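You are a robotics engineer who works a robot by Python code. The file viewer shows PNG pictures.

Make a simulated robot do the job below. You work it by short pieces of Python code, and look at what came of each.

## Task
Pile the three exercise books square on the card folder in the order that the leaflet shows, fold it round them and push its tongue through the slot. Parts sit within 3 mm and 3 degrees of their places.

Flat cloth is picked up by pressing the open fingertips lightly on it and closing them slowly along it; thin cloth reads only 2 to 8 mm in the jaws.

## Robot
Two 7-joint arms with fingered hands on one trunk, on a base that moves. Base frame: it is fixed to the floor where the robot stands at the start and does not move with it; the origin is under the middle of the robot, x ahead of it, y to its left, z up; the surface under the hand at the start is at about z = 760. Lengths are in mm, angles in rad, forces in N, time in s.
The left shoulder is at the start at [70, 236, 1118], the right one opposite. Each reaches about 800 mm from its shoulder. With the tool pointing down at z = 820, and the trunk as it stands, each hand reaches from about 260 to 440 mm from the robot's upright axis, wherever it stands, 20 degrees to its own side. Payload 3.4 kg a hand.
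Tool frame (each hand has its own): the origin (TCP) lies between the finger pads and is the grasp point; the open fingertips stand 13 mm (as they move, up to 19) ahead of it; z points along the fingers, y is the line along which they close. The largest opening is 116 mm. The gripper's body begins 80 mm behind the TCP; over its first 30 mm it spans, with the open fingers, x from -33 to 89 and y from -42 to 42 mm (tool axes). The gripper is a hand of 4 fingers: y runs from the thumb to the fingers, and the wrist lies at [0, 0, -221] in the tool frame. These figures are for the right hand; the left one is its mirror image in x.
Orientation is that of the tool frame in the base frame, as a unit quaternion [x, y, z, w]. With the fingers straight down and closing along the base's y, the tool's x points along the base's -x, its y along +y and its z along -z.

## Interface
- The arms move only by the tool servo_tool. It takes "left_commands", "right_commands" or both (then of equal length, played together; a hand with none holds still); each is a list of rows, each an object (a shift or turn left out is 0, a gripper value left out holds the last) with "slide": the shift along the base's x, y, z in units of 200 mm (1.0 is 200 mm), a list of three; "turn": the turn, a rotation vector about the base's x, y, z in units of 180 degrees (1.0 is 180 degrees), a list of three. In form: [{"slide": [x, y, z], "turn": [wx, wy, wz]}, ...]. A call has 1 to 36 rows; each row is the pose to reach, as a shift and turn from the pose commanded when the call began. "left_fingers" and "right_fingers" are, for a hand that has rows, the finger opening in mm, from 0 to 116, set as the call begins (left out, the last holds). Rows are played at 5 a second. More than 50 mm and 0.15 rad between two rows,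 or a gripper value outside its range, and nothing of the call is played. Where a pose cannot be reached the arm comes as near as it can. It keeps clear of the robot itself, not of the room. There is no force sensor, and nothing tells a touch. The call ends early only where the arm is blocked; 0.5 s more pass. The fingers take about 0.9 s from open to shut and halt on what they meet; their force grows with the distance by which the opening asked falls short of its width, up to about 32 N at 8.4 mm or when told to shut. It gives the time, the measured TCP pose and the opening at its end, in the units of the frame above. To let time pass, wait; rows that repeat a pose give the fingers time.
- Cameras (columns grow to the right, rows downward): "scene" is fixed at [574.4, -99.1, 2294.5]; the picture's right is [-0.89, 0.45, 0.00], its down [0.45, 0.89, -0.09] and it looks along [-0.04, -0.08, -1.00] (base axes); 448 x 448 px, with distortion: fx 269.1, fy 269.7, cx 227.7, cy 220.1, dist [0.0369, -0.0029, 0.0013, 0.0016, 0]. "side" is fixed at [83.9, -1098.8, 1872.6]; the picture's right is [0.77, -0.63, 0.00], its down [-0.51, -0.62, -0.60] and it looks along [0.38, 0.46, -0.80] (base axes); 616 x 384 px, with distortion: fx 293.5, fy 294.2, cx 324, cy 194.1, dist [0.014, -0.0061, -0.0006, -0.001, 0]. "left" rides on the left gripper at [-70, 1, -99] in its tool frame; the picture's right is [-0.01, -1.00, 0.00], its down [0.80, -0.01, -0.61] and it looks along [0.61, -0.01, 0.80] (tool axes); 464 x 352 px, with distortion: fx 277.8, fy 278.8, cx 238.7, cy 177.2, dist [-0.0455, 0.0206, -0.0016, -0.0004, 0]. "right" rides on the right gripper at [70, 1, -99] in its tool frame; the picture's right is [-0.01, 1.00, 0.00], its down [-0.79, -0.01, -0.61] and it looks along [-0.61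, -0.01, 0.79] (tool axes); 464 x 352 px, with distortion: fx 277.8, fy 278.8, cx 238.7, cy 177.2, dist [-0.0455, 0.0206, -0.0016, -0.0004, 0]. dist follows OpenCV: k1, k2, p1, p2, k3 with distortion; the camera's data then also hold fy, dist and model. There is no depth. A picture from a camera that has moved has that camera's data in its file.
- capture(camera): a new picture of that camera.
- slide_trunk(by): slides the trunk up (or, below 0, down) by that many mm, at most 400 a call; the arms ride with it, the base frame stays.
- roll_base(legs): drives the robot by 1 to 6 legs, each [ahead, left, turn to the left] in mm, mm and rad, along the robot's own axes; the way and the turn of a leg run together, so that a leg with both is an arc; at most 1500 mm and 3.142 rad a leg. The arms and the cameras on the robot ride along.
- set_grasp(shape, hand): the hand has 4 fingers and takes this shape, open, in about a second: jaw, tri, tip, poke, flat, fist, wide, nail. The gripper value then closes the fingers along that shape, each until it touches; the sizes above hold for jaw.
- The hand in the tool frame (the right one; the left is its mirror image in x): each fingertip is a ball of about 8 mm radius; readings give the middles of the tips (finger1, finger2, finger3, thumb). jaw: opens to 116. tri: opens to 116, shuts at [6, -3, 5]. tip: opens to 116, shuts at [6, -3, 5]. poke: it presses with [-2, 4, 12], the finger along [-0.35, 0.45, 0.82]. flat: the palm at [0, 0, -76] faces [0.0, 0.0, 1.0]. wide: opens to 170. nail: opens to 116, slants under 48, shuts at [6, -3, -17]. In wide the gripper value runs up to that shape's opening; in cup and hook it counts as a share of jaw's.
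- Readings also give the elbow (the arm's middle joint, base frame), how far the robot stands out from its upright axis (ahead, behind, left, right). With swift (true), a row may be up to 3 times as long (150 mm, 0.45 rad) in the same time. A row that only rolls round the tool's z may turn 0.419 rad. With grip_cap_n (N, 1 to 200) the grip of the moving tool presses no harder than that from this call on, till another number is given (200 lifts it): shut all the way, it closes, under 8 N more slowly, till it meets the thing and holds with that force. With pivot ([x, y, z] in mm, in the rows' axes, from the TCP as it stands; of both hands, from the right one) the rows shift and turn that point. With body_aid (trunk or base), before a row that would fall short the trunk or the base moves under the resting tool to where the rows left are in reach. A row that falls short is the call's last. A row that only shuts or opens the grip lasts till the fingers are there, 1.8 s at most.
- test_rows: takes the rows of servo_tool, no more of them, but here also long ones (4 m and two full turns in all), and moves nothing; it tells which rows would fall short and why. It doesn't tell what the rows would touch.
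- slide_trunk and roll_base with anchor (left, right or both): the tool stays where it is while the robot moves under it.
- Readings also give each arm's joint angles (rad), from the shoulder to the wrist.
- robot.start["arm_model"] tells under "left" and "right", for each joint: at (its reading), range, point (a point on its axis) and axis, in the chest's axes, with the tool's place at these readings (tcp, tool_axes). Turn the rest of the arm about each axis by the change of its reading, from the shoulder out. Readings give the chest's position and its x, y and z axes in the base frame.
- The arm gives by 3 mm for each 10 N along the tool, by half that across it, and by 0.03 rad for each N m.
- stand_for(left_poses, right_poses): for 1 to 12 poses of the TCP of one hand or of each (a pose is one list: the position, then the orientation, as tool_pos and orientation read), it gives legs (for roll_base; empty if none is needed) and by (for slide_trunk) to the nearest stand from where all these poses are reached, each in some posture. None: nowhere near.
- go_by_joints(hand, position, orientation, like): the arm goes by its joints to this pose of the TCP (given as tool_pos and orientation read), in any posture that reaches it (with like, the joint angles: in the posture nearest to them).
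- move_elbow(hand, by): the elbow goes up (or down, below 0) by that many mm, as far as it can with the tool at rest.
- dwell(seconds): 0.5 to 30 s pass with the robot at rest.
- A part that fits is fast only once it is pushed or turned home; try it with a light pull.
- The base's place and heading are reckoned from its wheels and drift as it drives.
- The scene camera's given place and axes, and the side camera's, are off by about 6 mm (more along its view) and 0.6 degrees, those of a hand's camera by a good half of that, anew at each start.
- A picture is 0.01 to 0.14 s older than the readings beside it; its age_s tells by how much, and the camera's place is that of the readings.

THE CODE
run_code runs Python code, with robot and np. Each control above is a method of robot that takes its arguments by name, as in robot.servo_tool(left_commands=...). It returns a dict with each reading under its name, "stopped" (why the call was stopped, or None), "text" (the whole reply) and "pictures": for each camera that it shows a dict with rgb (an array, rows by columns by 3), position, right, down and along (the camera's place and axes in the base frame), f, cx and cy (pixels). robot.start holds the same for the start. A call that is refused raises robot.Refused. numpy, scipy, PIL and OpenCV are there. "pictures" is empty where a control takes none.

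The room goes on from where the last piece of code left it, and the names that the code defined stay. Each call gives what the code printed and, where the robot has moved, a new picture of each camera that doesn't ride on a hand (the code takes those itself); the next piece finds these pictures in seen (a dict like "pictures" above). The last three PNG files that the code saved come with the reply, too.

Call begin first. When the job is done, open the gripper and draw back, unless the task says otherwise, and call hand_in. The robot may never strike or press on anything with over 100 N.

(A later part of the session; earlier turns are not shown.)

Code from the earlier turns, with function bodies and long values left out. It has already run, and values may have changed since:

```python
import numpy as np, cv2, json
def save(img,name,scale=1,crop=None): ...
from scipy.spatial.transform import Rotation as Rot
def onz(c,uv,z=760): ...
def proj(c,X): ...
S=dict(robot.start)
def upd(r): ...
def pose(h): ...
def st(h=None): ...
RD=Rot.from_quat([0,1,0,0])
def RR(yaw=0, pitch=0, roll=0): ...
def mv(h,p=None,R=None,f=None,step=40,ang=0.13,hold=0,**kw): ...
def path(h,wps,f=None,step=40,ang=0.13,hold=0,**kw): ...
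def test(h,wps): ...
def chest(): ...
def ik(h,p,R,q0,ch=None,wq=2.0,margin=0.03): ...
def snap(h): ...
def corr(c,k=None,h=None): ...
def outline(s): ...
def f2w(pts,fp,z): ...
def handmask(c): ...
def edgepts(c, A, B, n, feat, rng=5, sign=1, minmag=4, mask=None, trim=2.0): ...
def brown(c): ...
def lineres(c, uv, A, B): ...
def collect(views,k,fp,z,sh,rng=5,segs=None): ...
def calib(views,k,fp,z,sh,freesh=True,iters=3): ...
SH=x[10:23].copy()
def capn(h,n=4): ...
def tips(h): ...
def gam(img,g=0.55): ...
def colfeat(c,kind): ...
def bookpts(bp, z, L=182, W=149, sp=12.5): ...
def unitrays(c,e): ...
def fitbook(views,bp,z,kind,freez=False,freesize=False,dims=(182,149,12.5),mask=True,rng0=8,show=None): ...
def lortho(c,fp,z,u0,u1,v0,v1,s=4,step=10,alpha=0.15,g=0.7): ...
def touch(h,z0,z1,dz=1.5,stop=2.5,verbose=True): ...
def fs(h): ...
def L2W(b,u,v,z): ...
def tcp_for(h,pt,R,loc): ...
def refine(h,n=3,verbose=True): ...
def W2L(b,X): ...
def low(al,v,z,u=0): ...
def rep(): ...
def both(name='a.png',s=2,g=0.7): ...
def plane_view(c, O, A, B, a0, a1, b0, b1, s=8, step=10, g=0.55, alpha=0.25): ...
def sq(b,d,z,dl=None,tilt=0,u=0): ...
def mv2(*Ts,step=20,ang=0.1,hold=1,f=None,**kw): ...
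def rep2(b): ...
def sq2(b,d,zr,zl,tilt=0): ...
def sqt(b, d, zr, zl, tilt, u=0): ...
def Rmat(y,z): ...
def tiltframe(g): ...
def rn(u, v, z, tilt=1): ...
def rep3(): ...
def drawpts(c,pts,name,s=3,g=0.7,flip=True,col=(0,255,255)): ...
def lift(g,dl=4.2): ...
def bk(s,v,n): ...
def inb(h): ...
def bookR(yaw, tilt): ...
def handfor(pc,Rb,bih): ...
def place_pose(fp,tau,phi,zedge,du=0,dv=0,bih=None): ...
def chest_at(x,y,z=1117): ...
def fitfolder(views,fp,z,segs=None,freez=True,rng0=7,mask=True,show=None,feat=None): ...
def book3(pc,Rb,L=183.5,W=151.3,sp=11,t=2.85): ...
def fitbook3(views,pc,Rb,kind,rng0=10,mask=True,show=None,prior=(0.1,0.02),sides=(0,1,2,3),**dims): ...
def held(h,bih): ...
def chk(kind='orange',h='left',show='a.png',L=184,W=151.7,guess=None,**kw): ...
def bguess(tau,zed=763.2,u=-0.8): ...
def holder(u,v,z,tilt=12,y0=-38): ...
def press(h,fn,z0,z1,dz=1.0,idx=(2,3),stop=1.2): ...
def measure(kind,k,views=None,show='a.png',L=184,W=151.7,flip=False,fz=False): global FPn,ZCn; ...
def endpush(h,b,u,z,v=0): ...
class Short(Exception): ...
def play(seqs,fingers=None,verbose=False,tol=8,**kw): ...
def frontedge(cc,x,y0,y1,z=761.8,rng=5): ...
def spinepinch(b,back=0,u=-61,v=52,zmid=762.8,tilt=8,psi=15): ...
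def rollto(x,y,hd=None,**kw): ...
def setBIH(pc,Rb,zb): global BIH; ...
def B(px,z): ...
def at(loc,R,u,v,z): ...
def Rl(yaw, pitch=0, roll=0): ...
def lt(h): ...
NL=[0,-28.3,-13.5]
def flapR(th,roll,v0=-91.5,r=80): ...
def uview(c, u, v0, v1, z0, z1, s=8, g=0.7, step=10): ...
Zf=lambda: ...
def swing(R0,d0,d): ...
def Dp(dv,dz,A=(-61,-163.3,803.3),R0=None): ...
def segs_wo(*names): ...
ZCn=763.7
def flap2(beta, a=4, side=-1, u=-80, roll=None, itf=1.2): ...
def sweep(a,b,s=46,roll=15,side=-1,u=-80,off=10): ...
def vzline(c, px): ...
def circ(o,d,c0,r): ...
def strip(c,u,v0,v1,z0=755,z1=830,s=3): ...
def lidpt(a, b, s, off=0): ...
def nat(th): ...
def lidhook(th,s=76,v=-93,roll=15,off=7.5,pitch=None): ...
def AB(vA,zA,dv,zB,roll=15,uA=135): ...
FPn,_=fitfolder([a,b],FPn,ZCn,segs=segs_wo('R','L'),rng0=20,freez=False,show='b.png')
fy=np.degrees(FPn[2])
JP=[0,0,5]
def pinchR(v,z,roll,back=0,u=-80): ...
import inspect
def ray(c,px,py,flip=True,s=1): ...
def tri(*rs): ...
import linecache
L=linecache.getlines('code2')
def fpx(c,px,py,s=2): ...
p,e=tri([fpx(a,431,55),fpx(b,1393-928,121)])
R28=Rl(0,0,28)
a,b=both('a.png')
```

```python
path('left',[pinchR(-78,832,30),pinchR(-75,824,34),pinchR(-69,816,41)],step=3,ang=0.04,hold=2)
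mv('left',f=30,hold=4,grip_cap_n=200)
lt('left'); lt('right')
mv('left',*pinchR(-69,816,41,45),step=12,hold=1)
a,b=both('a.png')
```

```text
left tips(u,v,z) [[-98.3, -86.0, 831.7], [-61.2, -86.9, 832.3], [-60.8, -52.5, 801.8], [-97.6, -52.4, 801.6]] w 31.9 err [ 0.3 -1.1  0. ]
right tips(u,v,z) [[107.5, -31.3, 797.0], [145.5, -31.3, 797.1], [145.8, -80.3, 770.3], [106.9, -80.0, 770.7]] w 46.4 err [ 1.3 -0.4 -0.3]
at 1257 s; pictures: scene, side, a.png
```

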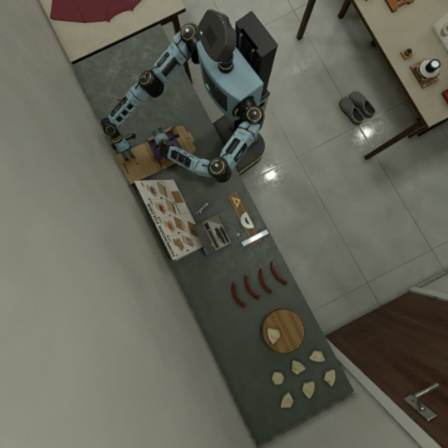

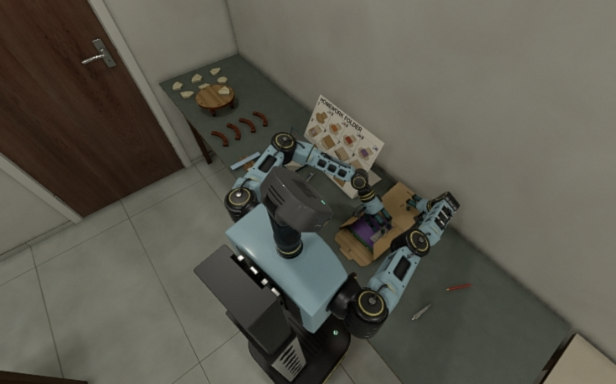

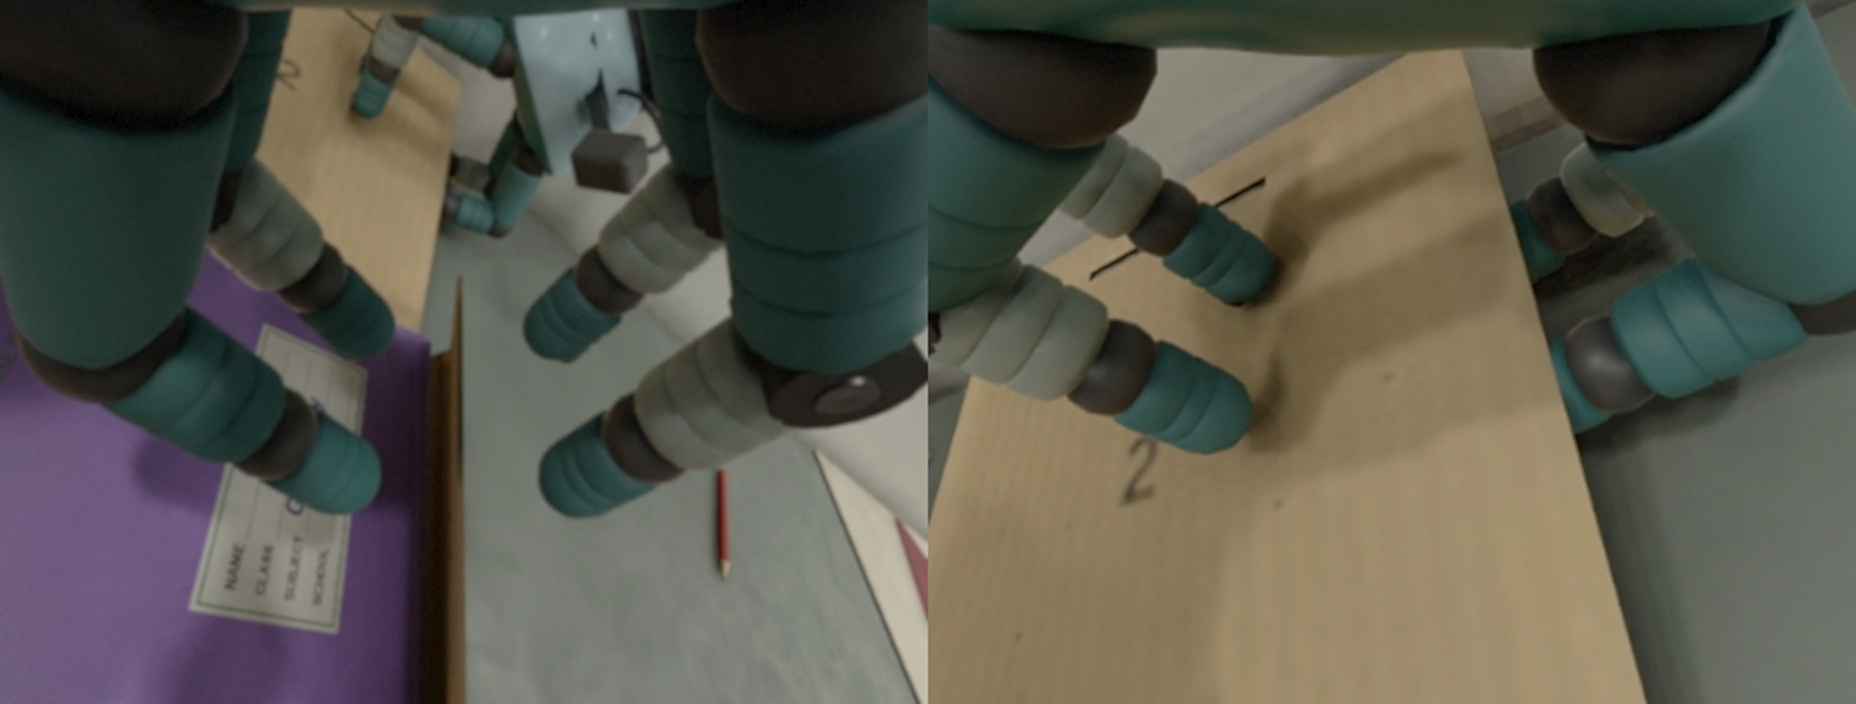

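```python
path('left',[at(JP,Rl(180,0,-25),-100,-20,885),at(JP,Rl(180,5,0),-160,0,880)],f=116,step=25,ang=0.1,hold=2)
lt('left'); a,b=both('a.png'); st()
```

```text
left tips(u,v,z) [[-179.5, -64.0, 878.7], [-142.8, -64.7, 881.9], [-141.2, 66.9, 881.1], [-178.1, 67.5, 878.7]] w 116.2 err [-0.6  1.3  0. ]
left [ 572.6 -731.7  885. ] x [1.   0.04 0.09] y [ 0.04 -1.    0.  ] z [ 0.09  0.   -1.  ] w 116.2 q [ 2.09  0.15 -2.04  1.92  1.87 -1.06 -0.13] el [ 462.4 -472.6 1239.3]
right [ 861.8 -767.7  771.2] x [-1.   -0.04 -0.01] y [-0.04  0.88  0.47] z [-0.01  0.47 -0.88] w 46.8 q [ 1.29  0.03 -1.29  0.13  1.77 -1.23 -1.48] el [ 573.5 -929.3 1049.1]
t 1259.6 base [201.6, -779.3, 0.19] chest [206.2, -779.7, 1117.8] out [683.0, 263.0, 319.0, 297.0]
at 1260 s; pictures: scene, side, a.png
```

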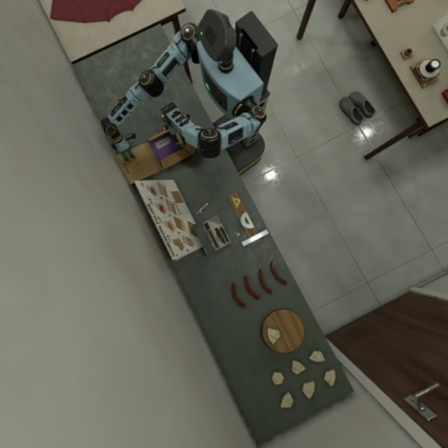

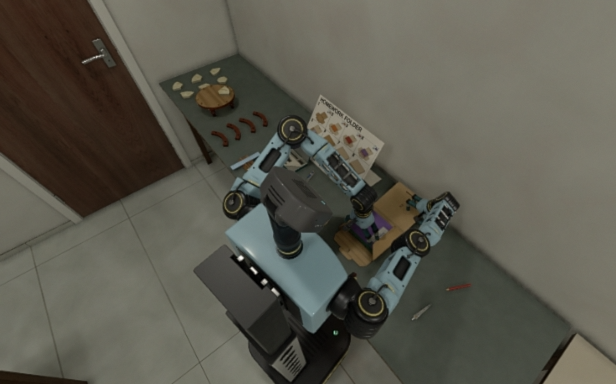

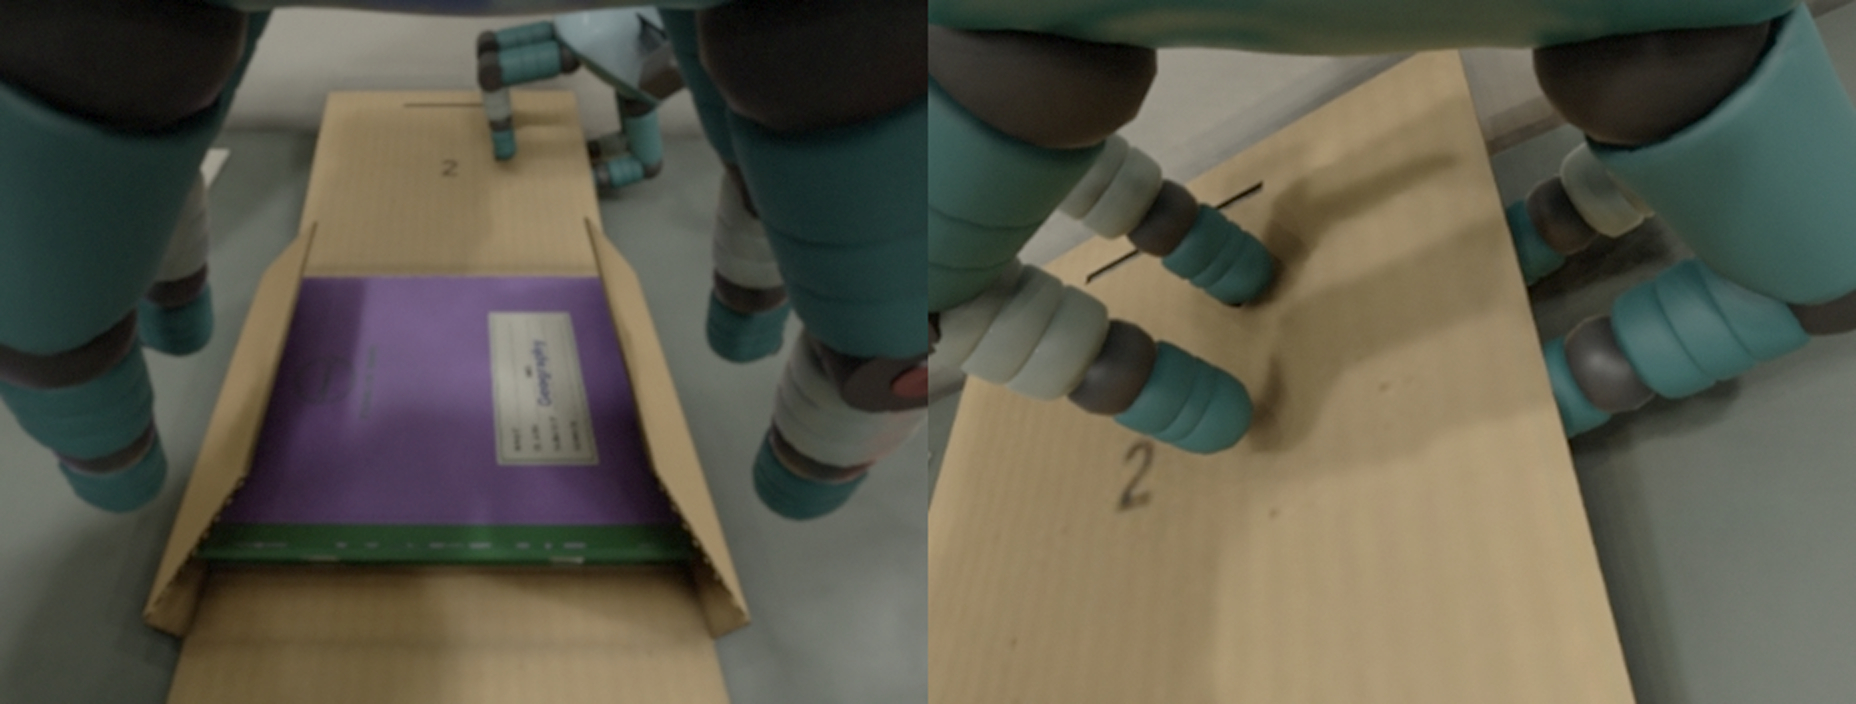

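```python
print(np.round(outline(SH),1).tolist())
print(FPn, np.degrees(FPn[2]), fy)
ca=corr(a)
save(np.hstack([lortho(ca,FPn,781,-200,30,-120,120,4),lortho(ca,FPn,763.7,-200,30,-120,120,4)]),'a.png',1)
def fork(a_,b_,s,roll,v=-80,off=9,pitch=None,loc=None):
    u,z=lidpt(a_,b_,s,-off); return at(NL if loc is None else loc,Rl(0,a_+b_ if pitch is None else pitch,roll),u,v,z)
wps=[fork(8,2,101,28),fork(20,10,105,45),fork(30,15,110,65),fork(45,17,115,80),fork(70,20,115,90),fork(88,30,115,100),fork(90,45,115,110),fork(90,65,115,120),fork(90,85,115,135)]
r=test('right',wps)
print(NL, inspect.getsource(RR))
```

```text
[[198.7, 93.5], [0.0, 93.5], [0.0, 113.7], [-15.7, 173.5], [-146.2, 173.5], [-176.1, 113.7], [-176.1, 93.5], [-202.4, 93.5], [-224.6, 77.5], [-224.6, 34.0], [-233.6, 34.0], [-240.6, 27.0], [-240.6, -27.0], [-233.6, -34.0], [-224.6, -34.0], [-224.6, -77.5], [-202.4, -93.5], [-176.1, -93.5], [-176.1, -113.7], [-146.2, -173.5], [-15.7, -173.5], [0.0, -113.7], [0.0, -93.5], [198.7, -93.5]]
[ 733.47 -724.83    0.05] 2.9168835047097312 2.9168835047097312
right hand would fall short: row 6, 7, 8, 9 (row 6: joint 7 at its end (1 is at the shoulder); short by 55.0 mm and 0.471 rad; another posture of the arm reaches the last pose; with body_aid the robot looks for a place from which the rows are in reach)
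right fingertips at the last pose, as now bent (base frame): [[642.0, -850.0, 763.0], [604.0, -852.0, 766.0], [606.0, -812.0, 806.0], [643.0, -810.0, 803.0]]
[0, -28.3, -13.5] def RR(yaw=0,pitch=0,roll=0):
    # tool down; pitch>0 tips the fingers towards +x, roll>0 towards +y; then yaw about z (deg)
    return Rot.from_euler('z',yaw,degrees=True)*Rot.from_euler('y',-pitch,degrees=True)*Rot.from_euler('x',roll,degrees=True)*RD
at 1260 s; pictures: scene, side, a.png
```

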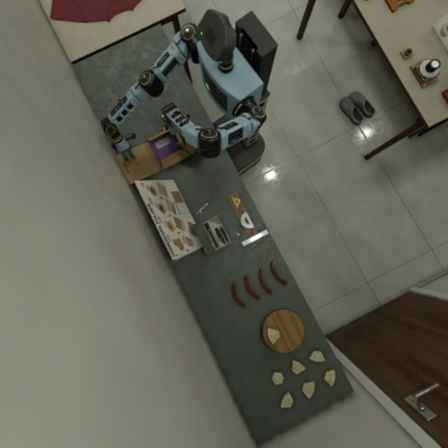

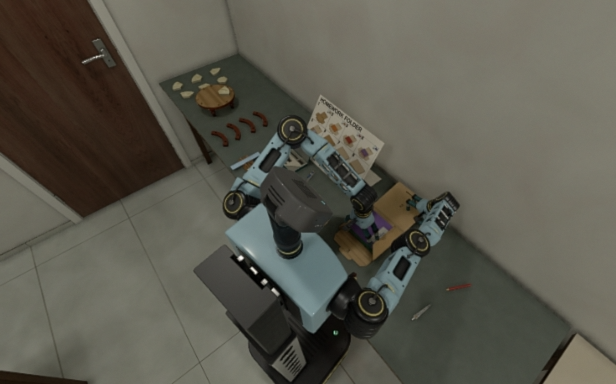

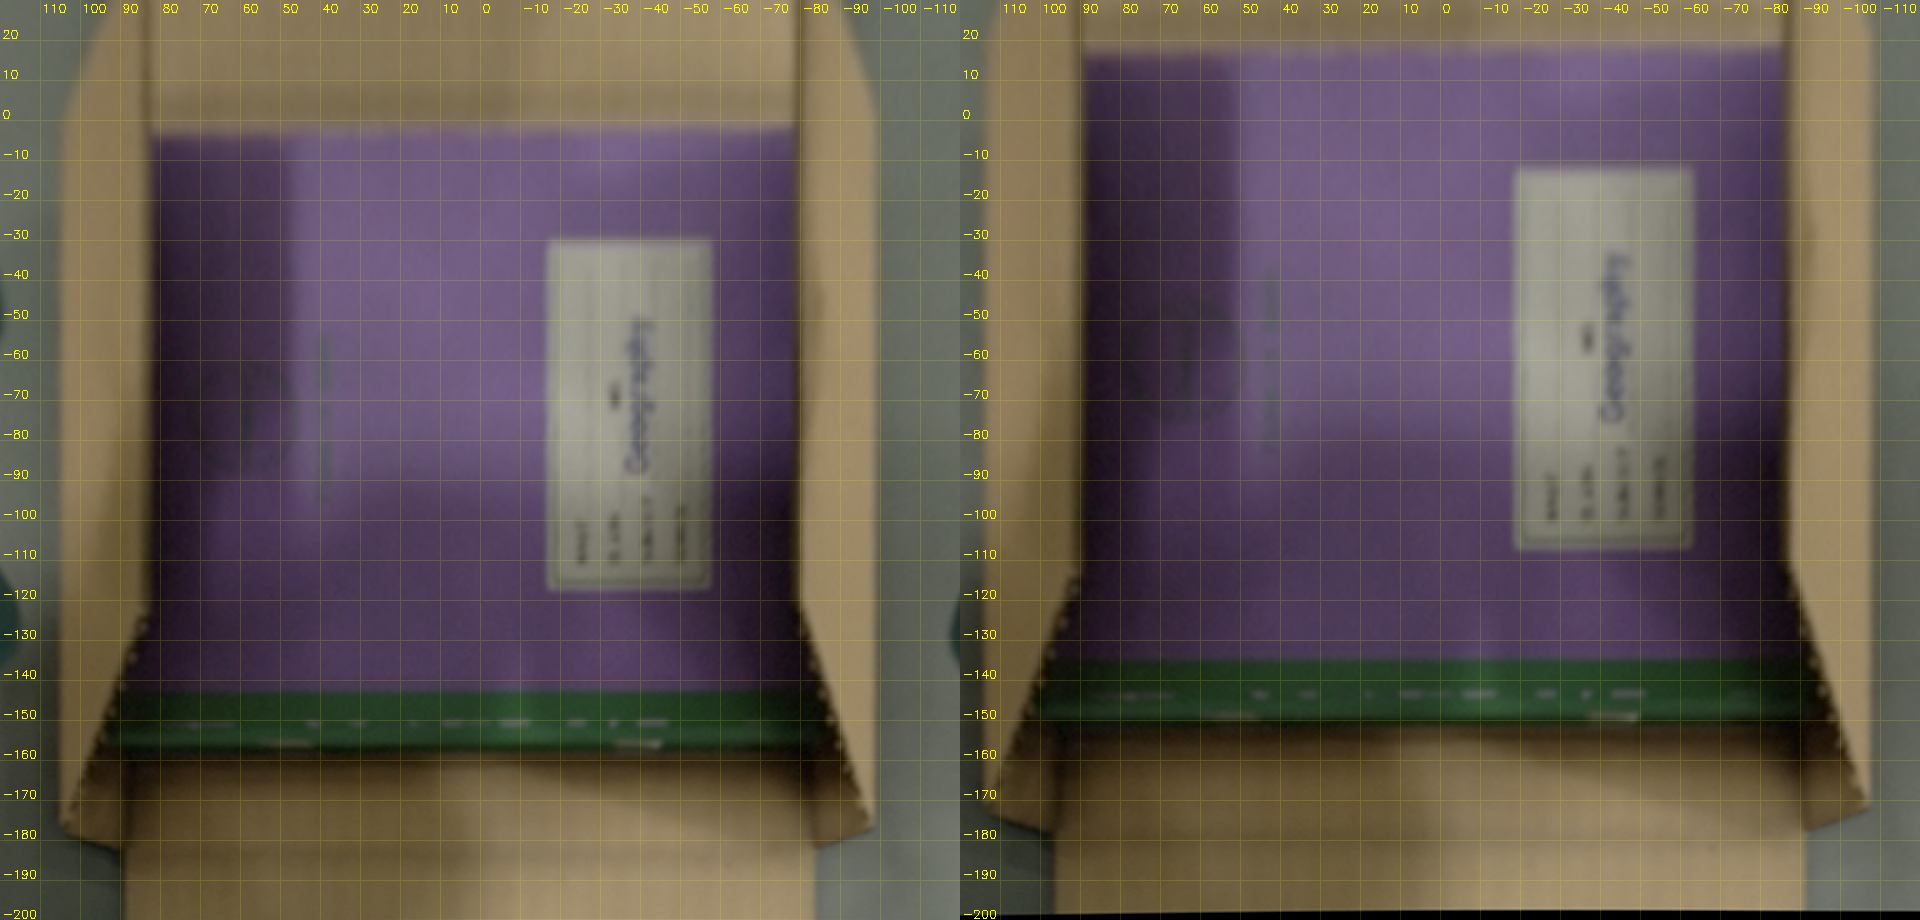

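```python
FP1,z1=fitfolder([a],FPn,ZCn,segs=[4,5,6,7,8,9,10,11,12,13,14,15,16][2:3]+[16],rng0=9,freez=False) if False else (FPn,ZCn)
for h in ['left','right']:
    print(h,[np.round(j['range'],2).tolist() for j in robot.start['arm_model'][h]['joints']] if 'joints' in robot.start['arm_model'][h] else robot.start['arm_model'][h].keys())
for pt in (45,55):
    R=Rl(180,pt,0)
    test('left',[at([-19,0,5],Rl(180,25,0),-150,3,860),at([-19,0,5],R,-140,3,850),at([-19,0,5],R,-140,3,790)])
upd(robot.set_grasp(shape='wide',hand='left'))
for w in (170,150,135,120,100,90):
    mv('left',f=w,hold=3); p,R=pose('left'); print(w,S['left_gripper_width'],R.inv().apply(tips('left')-p).round(1).tolist())
```

```text
left dict_keys(['at', 'range', 'point', 'axis', 'slides', 'tcp', 'tool_axes'])
right dict_keys(['at', 'range', 'point', 'axis', 'slides', 'tcp', 'tool_axes'])
every row is in reach
left fingertips at the last pose, as now bent (base frame): [[597.0, -795.0, 790.0], [624.0, -794.0, 817.0], [618.0, -662.0, 817.0], [591.0, -663.0, 790.0]]
every row is in reach
left fingertips at the last pose, as now bent (base frame): [[597.0, -795.0, 790.0], [619.0, -794.0, 821.0], [613.0, -662.0, 821.0], [591.0, -663.0, 790.0]]
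170 169.0 [[-18.9, 93.0, -13.2], [18.9, 94.6, -13.0], [19.1, -93.9, -13.7], [-19.3, -94.4, -13.4]]
150 150.9 [[-18.2, 84.8, -5.5], [19.0, 83.7, -5.3], [18.8, -83.1, -5.4], [-19.4, -82.2, -5.9]]
135 134.5 [[-18.9, 74.9, -0.8], [18.2, 74.5, -0.6], [19.3, -75.0, 0.3], [-19.3, -74.8, -0.8]]
120 118.4 [[-19.2, 68.0, 3.3], [19.1, 68.1, 4.2], [19.7, -66.8, 4.2], [-18.8, -67.1, 3.7]]
100 100.2 [[-19.3, 58.3, 4.7], [18.3, 57.2, 4.8], [20.3, -58.3, 4.8], [-19.5, -57.7, 4.6]]
90 90.6 [[-18.8, 53.2, 5.5], [19.8, 53.5, 5.3], [18.9, -53.0, 3.8], [-19.6, -52.5, 4.8]]
at 1270 s; pictures: scene, side
```

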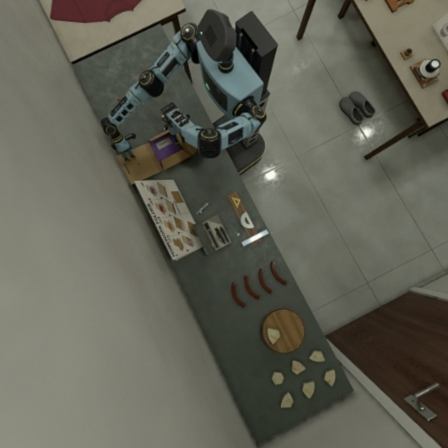

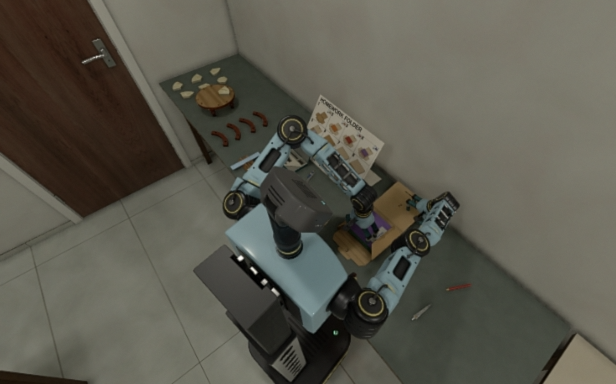

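```python
print({h:np.round(robot.start['arm_model'][h]['range'],2).tolist() for h in ['left','right']})
def Rf(thh,psi,roll):
    return Rot.from_euler('z',fy,degrees=True)*Rot.from_euler('y',-thh,degrees=True)*Rot.from_euler('z',psi,degrees=True)*Rot.from_euler('x',roll,degrees=True)*RD
def split(th):
    b=min(th*0.42,17); a_=min(th-b,90); return a_,th-a_
DV=3.0; DU=-1.5
def fk(th,psi,roll,s,v,thh=None,off=9):
    u,z=lidpt(*split(th),s,-off); return at(NL,Rf(th if thh is None else thh,psi,roll),u+DU,v+DV,z)
WP=[fk(12,0,30,102,-80),fk(20,0,45,106,-76),fk(30,0,60,112,-74),fk(45,0,75,120,-72),fk(60,15,82,132,-70),fk(72,45,85,143,-62),fk(85,75,90,149,-45),fk(95,90,90,150,-25),
    fk(110,90,90,150,-10,100),fk(125,90,90,150,0,95),fk(138,90,90,150,0,85),fk(160,90,90,150,0,90),fk(180,90,90,150,0,100)]
r=test('right',WP)
for p,R in WP: print(W2L(FPn,p[None]).round(0), 'wrist',W2L(FPn,(p+R.apply([0,0,-221]))[None]).round(0))
```

```text
{'left': [[-1.15, 2.97], [-0.4, 2.57], [-2.57, 2.57], [0.03, 2.51], [-2.86, 2.86], [-2.01, 2.01], [-3.0, 3.0]], 'right': [[-1.15, 2.97], [-0.4, 2.57], [-2.57, 2.57], [0.03, 2.51], [-2.86, 2.86], [-2.01, 2.01], [-3.0, 3.0]]}
right hand would fall short: row 10, 11, 12, 13 (row 10: the arm would meet the other arm; short by 39.0 mm and 0.087 rad; the last pose is in reach with the trunk moved by 150.0 mm; with body_aid the robot looks for a place from which the rows are in reach)
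right fingertips at the last pose, as now bent (base frame): [[528.0, -751.0, 785.0], [526.0, -713.0, 785.0], [581.0, -711.0, 795.0], [583.0, -748.0, 794.0]]
[[123. -46. 779.]] wrist [[  84. -156.  966.]]
[[121. -43. 804.]] wrist [[  68. -200.  951.]]
[[114. -45. 832.]] wrist [[  59. -237.  928.]]
[[ 94. -49. 868.]] wrist [[  54. -262.  909.]]
[[ 65. -50. 897.]] wrist [[  67. -262.  961.]]
[[ 36. -48. 912.]] wrist [[  66. -203. 1066.]]
[[  0. -39. 921.]] wrist [[  19.  -96. 1134.]]
[[-28. -22. 919.]] wrist [[ -47.  -22. 1139.]]
[[-70.  -7. 911.]] wrist [[-108.   -7. 1129.]]
[[-107.    3.  898.]] wrist [[-126.    3. 1118.]]
[[-136.    3.  882.]] wrist [[-117.    3. 1102.]]
[[-168.    3.  832.]] wrist [[-168.    3. 1053.]]
[[-177.    3.  776.]] wrist [[-215.    3.  994.]]
at 1270 s; pictures: scene, side
```

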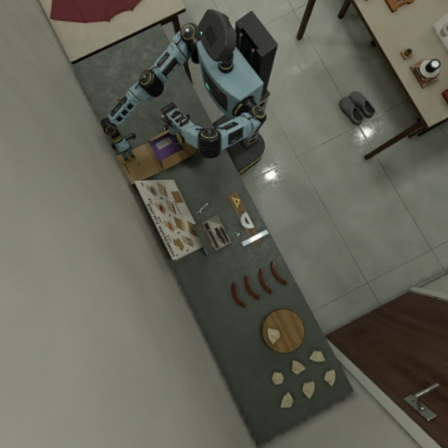

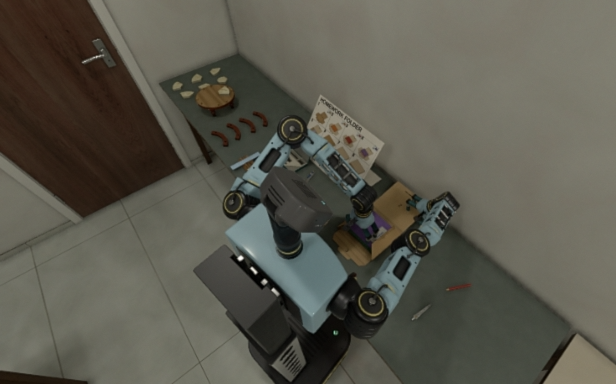

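```python
def wz(w): return np.interp(w,[90,100,120,135,150,170],[5,4.8,3.6,-0.5,-5.4,-13.4])
RH=Rl(180,53,0)
def hold2(w,z,u=-139,R=None): return at([-19,0,wz(w)],RH if R is None else R,u+DU,DV,z)
path('left',[hold2(150,862,-150,Rl(180,25,0)),hold2(150,840)],f=150,step=20,ang=0.1,hold=2)
refine('left')
mv('left',*hold2(150,822),step=6,hold=2)
lt('left'); a,b=both('a.png'); st()
```

```text
offset [ 0.4   0.18 -0.02] sd [0.05 0.   0.08] rot [ 0.09 -0.13 -0.27]
left tips(u,v,z) [[-142.3, -80.1, 823.7], [-117.9, -79.5, 853.5], [-118.5, 85.5, 853.8], [-141.8, 86.2, 824.0]] w 149.3 err [-0.6 -0.1  1.2]
left [ 608.1 -728.3  835.1] x [0.6  0.03 0.8 ] y [ 0.05 -1.   -0.  ] z [ 0.8   0.04 -0.6 ] w 149.3 q [ 1.93 -0.12 -2.29  2.17  0.66 -1.39  0.91] el [ 490.2 -539.7 1190.1]
right [ 861.1 -767.9  769.9] x [-1.   -0.04 -0.  ] y [-0.04  0.88  0.47] z [-0.02  0.47 -0.88] w 47.4 q [ 1.3   0.01 -1.3   0.09  1.79 -1.24 -1.49] el [ 572.2 -923.8 1051.1]
t 1275.4 base [201.6, -779.3, 0.19] chest [206.4, -780.0, 1116.6] out [683.0, 263.0, 295.0, 296.0]
at 1275 s; pictures: scene, side, a.png
```

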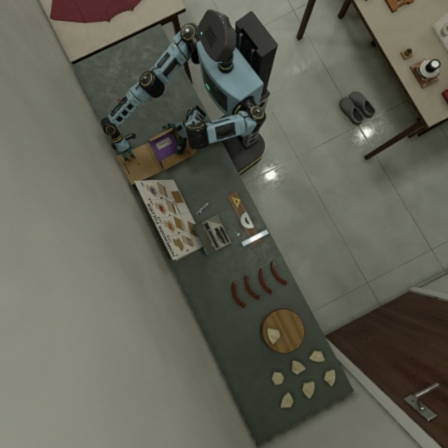

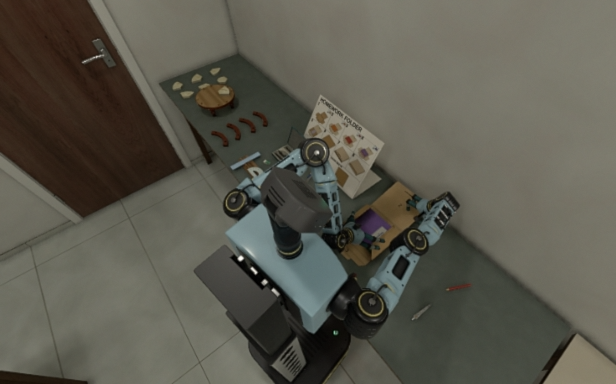

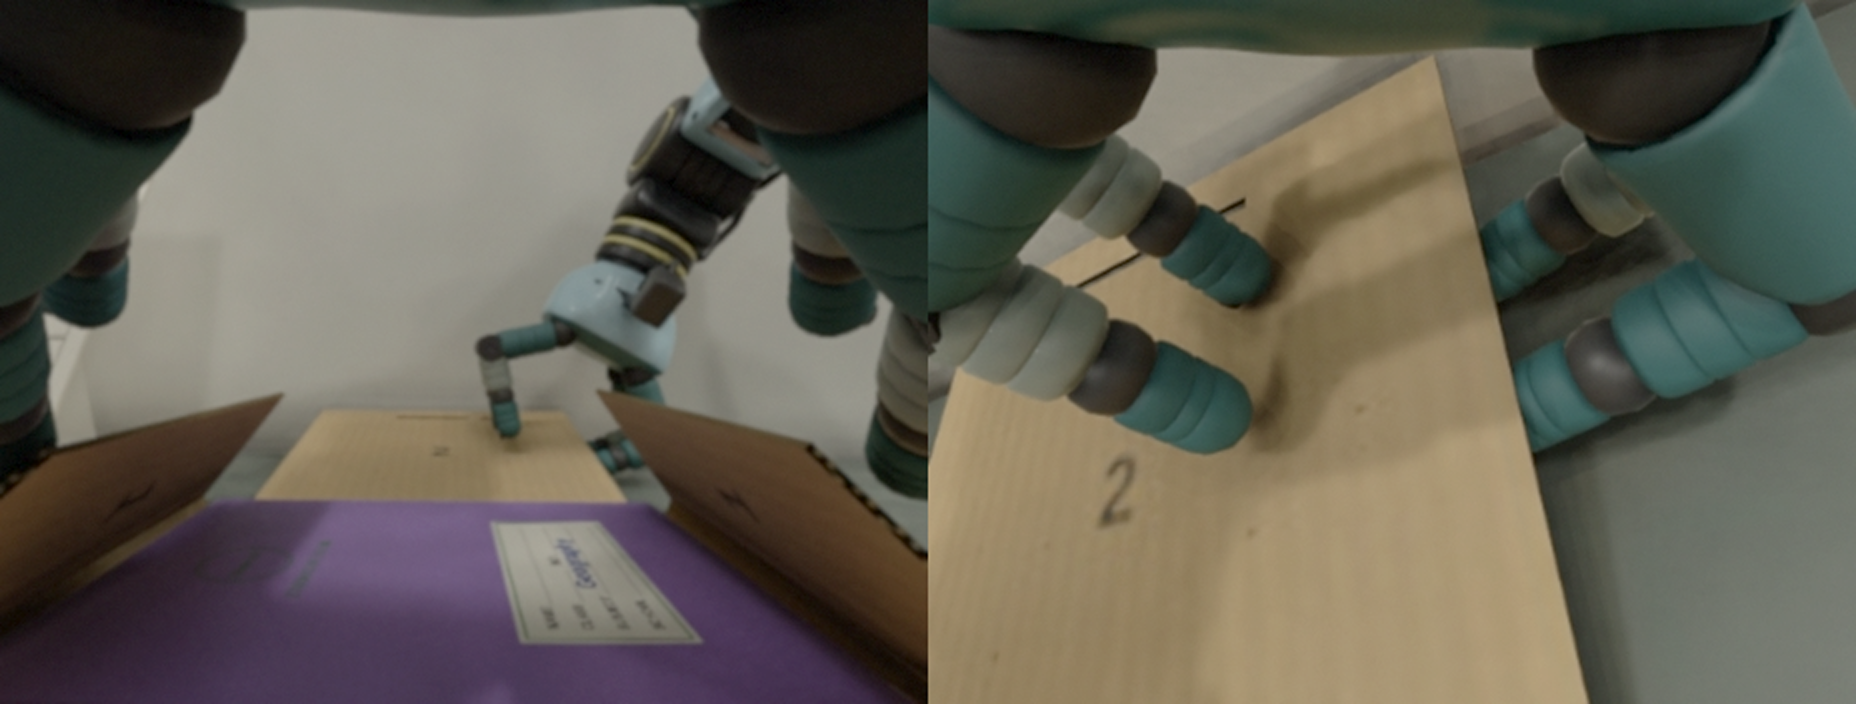

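```python
def onu(c,px,py,u,s=2):
    cc,uv=fpx(c,px,py,s); d=ray(cc,uv)[0]; o=np.array(cc['position'])
    L=W2L(FPn,np.array([o,o+d])); t=(u-L[0,0])/(L[1,0]-L[0,0]); return (L[0]+t*(L[1]-L[0])).round(1)
print('L back',onu(a,283,393,-17),'R back',onu(a,598,391,-17))
print('L front',onu(a,52,450,-148),'R front',onu(a,808,445,-148))
print('lid corners',onu(a,323,410,192),onu(a,563,411,192))
p,e=tri([fpx(a,563,411),fpx(b,1434-928,56)]); print(W2L(FPn,p[None]),e)
lt('right')
save(np.vstack([uview(a,-17,-120,120,760,840,6),uview(a,-148,-120,120,760,840,6)]),'a.png',1)
```

```text
L back [-17.   71.2 826.3] R back [-17.  -55.5 828. ]
L front [-148.    71.1  826.5] R front [-148.   -55.9  828.3]
lid corners [192.  102.5 797.2] [192.  -84.3 797.8]
[[187.2  -83.6  798.07]] [array([-0.2, -0.2]), array([0.7, 0.2])]
right tips(u,v,z) [[106.6, -31.7, 795.8], [143.7, -30.7, 795.1], [144.8, -80.7, 769.1], [106.3, -81.7, 768.8]] w 47.4 err [ 0.3 -0.8 -1.5]
at 1275 s; pictures: a.png
```

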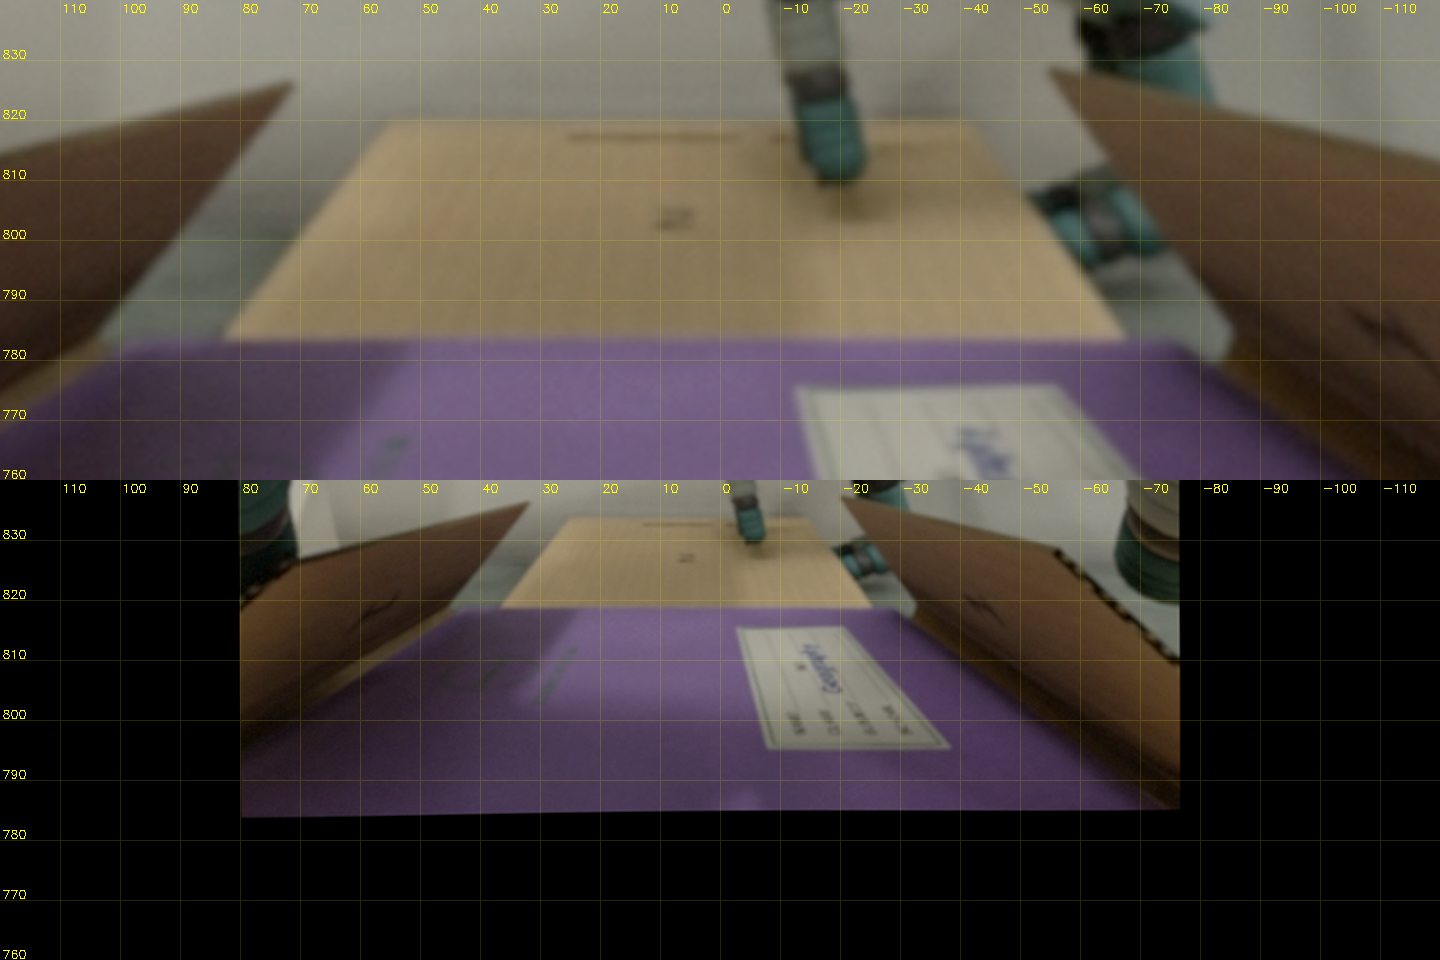

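```python
DV=8.3
mv2({'right':fk(13,0,36,102,-79),'left':hold2(150,823)},step=3,ang=0.04,hold=2)
lt('right'); lt('left'); a,b=both('a.png')
```

```text
right tips(u,v,z) [[96.1, -26.8, 808.0], [132.4, -25.8, 815.8], [140.8, -71.6, 784.2], [103.8, -72.0, 773.6]] w 47.8 err [-1.7 -1.1  0.4]
left tips(u,v,z) [[-141.3, -74.5, 823.0], [-116.9, -74.0, 852.8], [-117.6, 91.0, 853.1], [-140.8, 91.8, 823.3]] w 149.3 err [ 0.3  0.2 -0.5]
at 1278 s; pictures: scene, side, a.png
```

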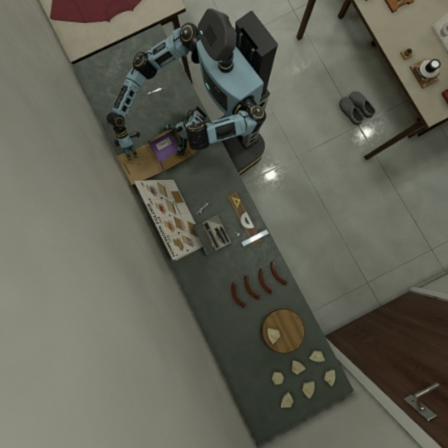

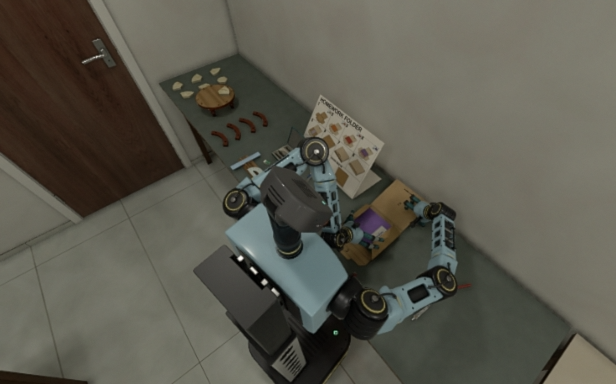

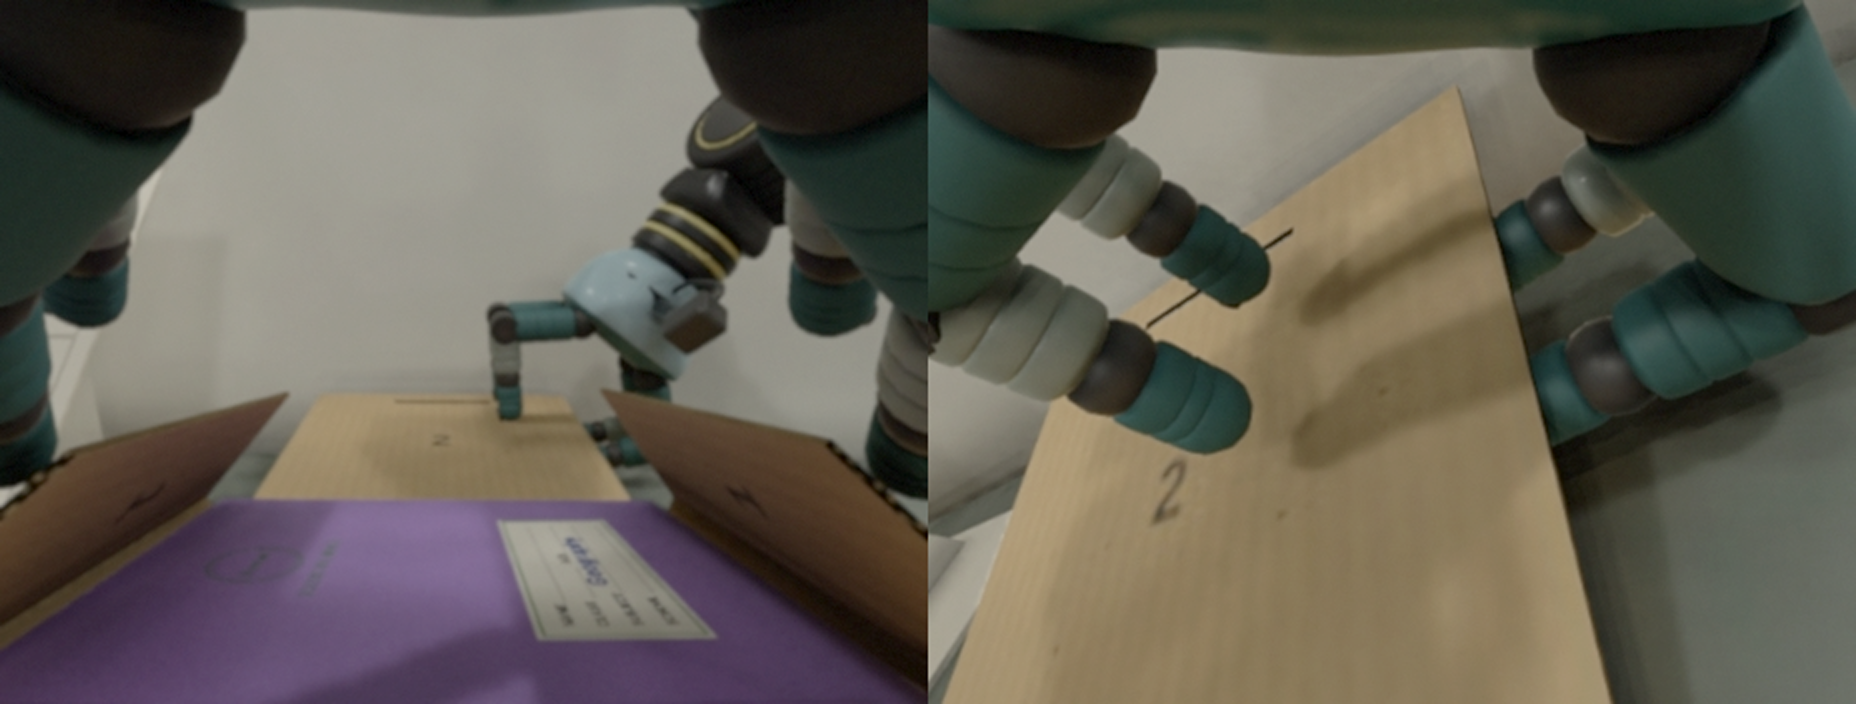

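```python
print('L back',onu(a,288,392,-17),'R back',onu(a,602,390,-17))
print('L front',onu(a,75,449,-148),'R front',onu(a,831,439,-148))
print('lid corners',onu(a,322,394,188),onu(a,566,396,188))
p,e=tri([fpx(a,566,396),fpx(b,1457-928,86)]); print(W2L(FPn,p[None]),e); st()
```

```text
L back [-17.   75.8 825.4] R back [-17.  -50.1 826.9]
L front [-148.    73.4  825.6] R front [-148.   -52.7  827.9]
lid corners [188.  109.5 808.5] [188.  -78.5 808. ]
[[191.06 -78.78 808.45]] [array([0.2, 0.4]), array([-1.1, -0.9])]
left [ 608.8 -722.7  834.4] x [0.6  0.03 0.8 ] y [ 0.05 -1.   -0.  ] z [ 0.8   0.04 -0.6 ] w 149.3 q [ 1.93 -0.11 -2.31  2.18  0.64 -1.39  0.92] el [ 487.3 -540.1 1198.1]
right [ 856.1 -759.5  784.8] x [-0.97 -0.04 -0.23] y [-0.17  0.8   0.57] z [ 0.16  0.6  -0.78] w 47.8 q [ 1.11  0.46 -1.23  0.96  1.65 -0.94 -1.24] el [  562.7 -1051.   1015.9]
t 1278.3 base [201.6, -779.3, 0.19] chest [205.9, -781.0, 1119.9] out [672.0, 263.0, 295.0, 407.0]
at 1278 s; pictures: none, as the robot has not moved
```

```python
o=f2w([(-1.5,12.9)],FPn,0)[0]; FPn=np.array([o[0],o[1],FPn[2]+np.radians(0.85)]); fy=np.degrees(FPn[2]); DU=DV=0
RH=Rl(180,53,0)
mv('left',*hold2(150,819),step=3,hold=1)
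ims=[]
for w,z in [(141,813),(131,808.5),(121,804),(111,798),(101,793)]:
    mv('left',*hold2(w,z),f=w,step=3,hold=2)
    if w in (131,111,101): ims.append(snap('left')['rgb'][::-1,::-1])
    lt('left')
ims.append(snap('right')['rgb'][::-1,::-1])
save(gam(np.vstack([np.hstack(ims[:2]),np.hstack(ims[2:])]),0.7),'a.png',2)
```

```text
left tips(u,v,z) [[-141.0, -81.2, 814.9], [-117.4, -79.4, 844.8], [-117.5, 77.3, 844.7], [-140.5, 76.1, 815.0]] w 142.0 err [-1.1 -1.7  1.5]
left tips(u,v,z) [[-134.8, -63.1, 806.7], [-112.4, -64.0, 836.6], [-111.1, 63.2, 836.3], [-136.1, 67.5, 807.5]] w 109.8 err [ 0.6 -0.5  0.3]
left tips(u,v,z) [[-137.5, -59.6, 803.2], [-114.1, -59.1, 832.7], [-113.8, 58.6, 832.5], [-137.7, 63.0, 804.2]] w 112.9 err [-0.8 -0.6  0.7]
left tips(u,v,z) [[-137.7, -60.5, 798.4], [-114.9, -60.9, 829.0], [-113.2, 59.1, 828.1], [-137.6, 60.2, 800.9]] w 109.5 err [ 0.3 -1.1  1.7]
left tips(u,v,z) [[-140.5, -57.9, 794.2], [-118.5, -61.3, 826.0], [-117.1, 56.4, 824.0], [-141.9, 63.3, 795.7]] w 100.8 err [-1.3 -1.6  0.9]
at 1286 s; pictures: scene, side, a.png
```

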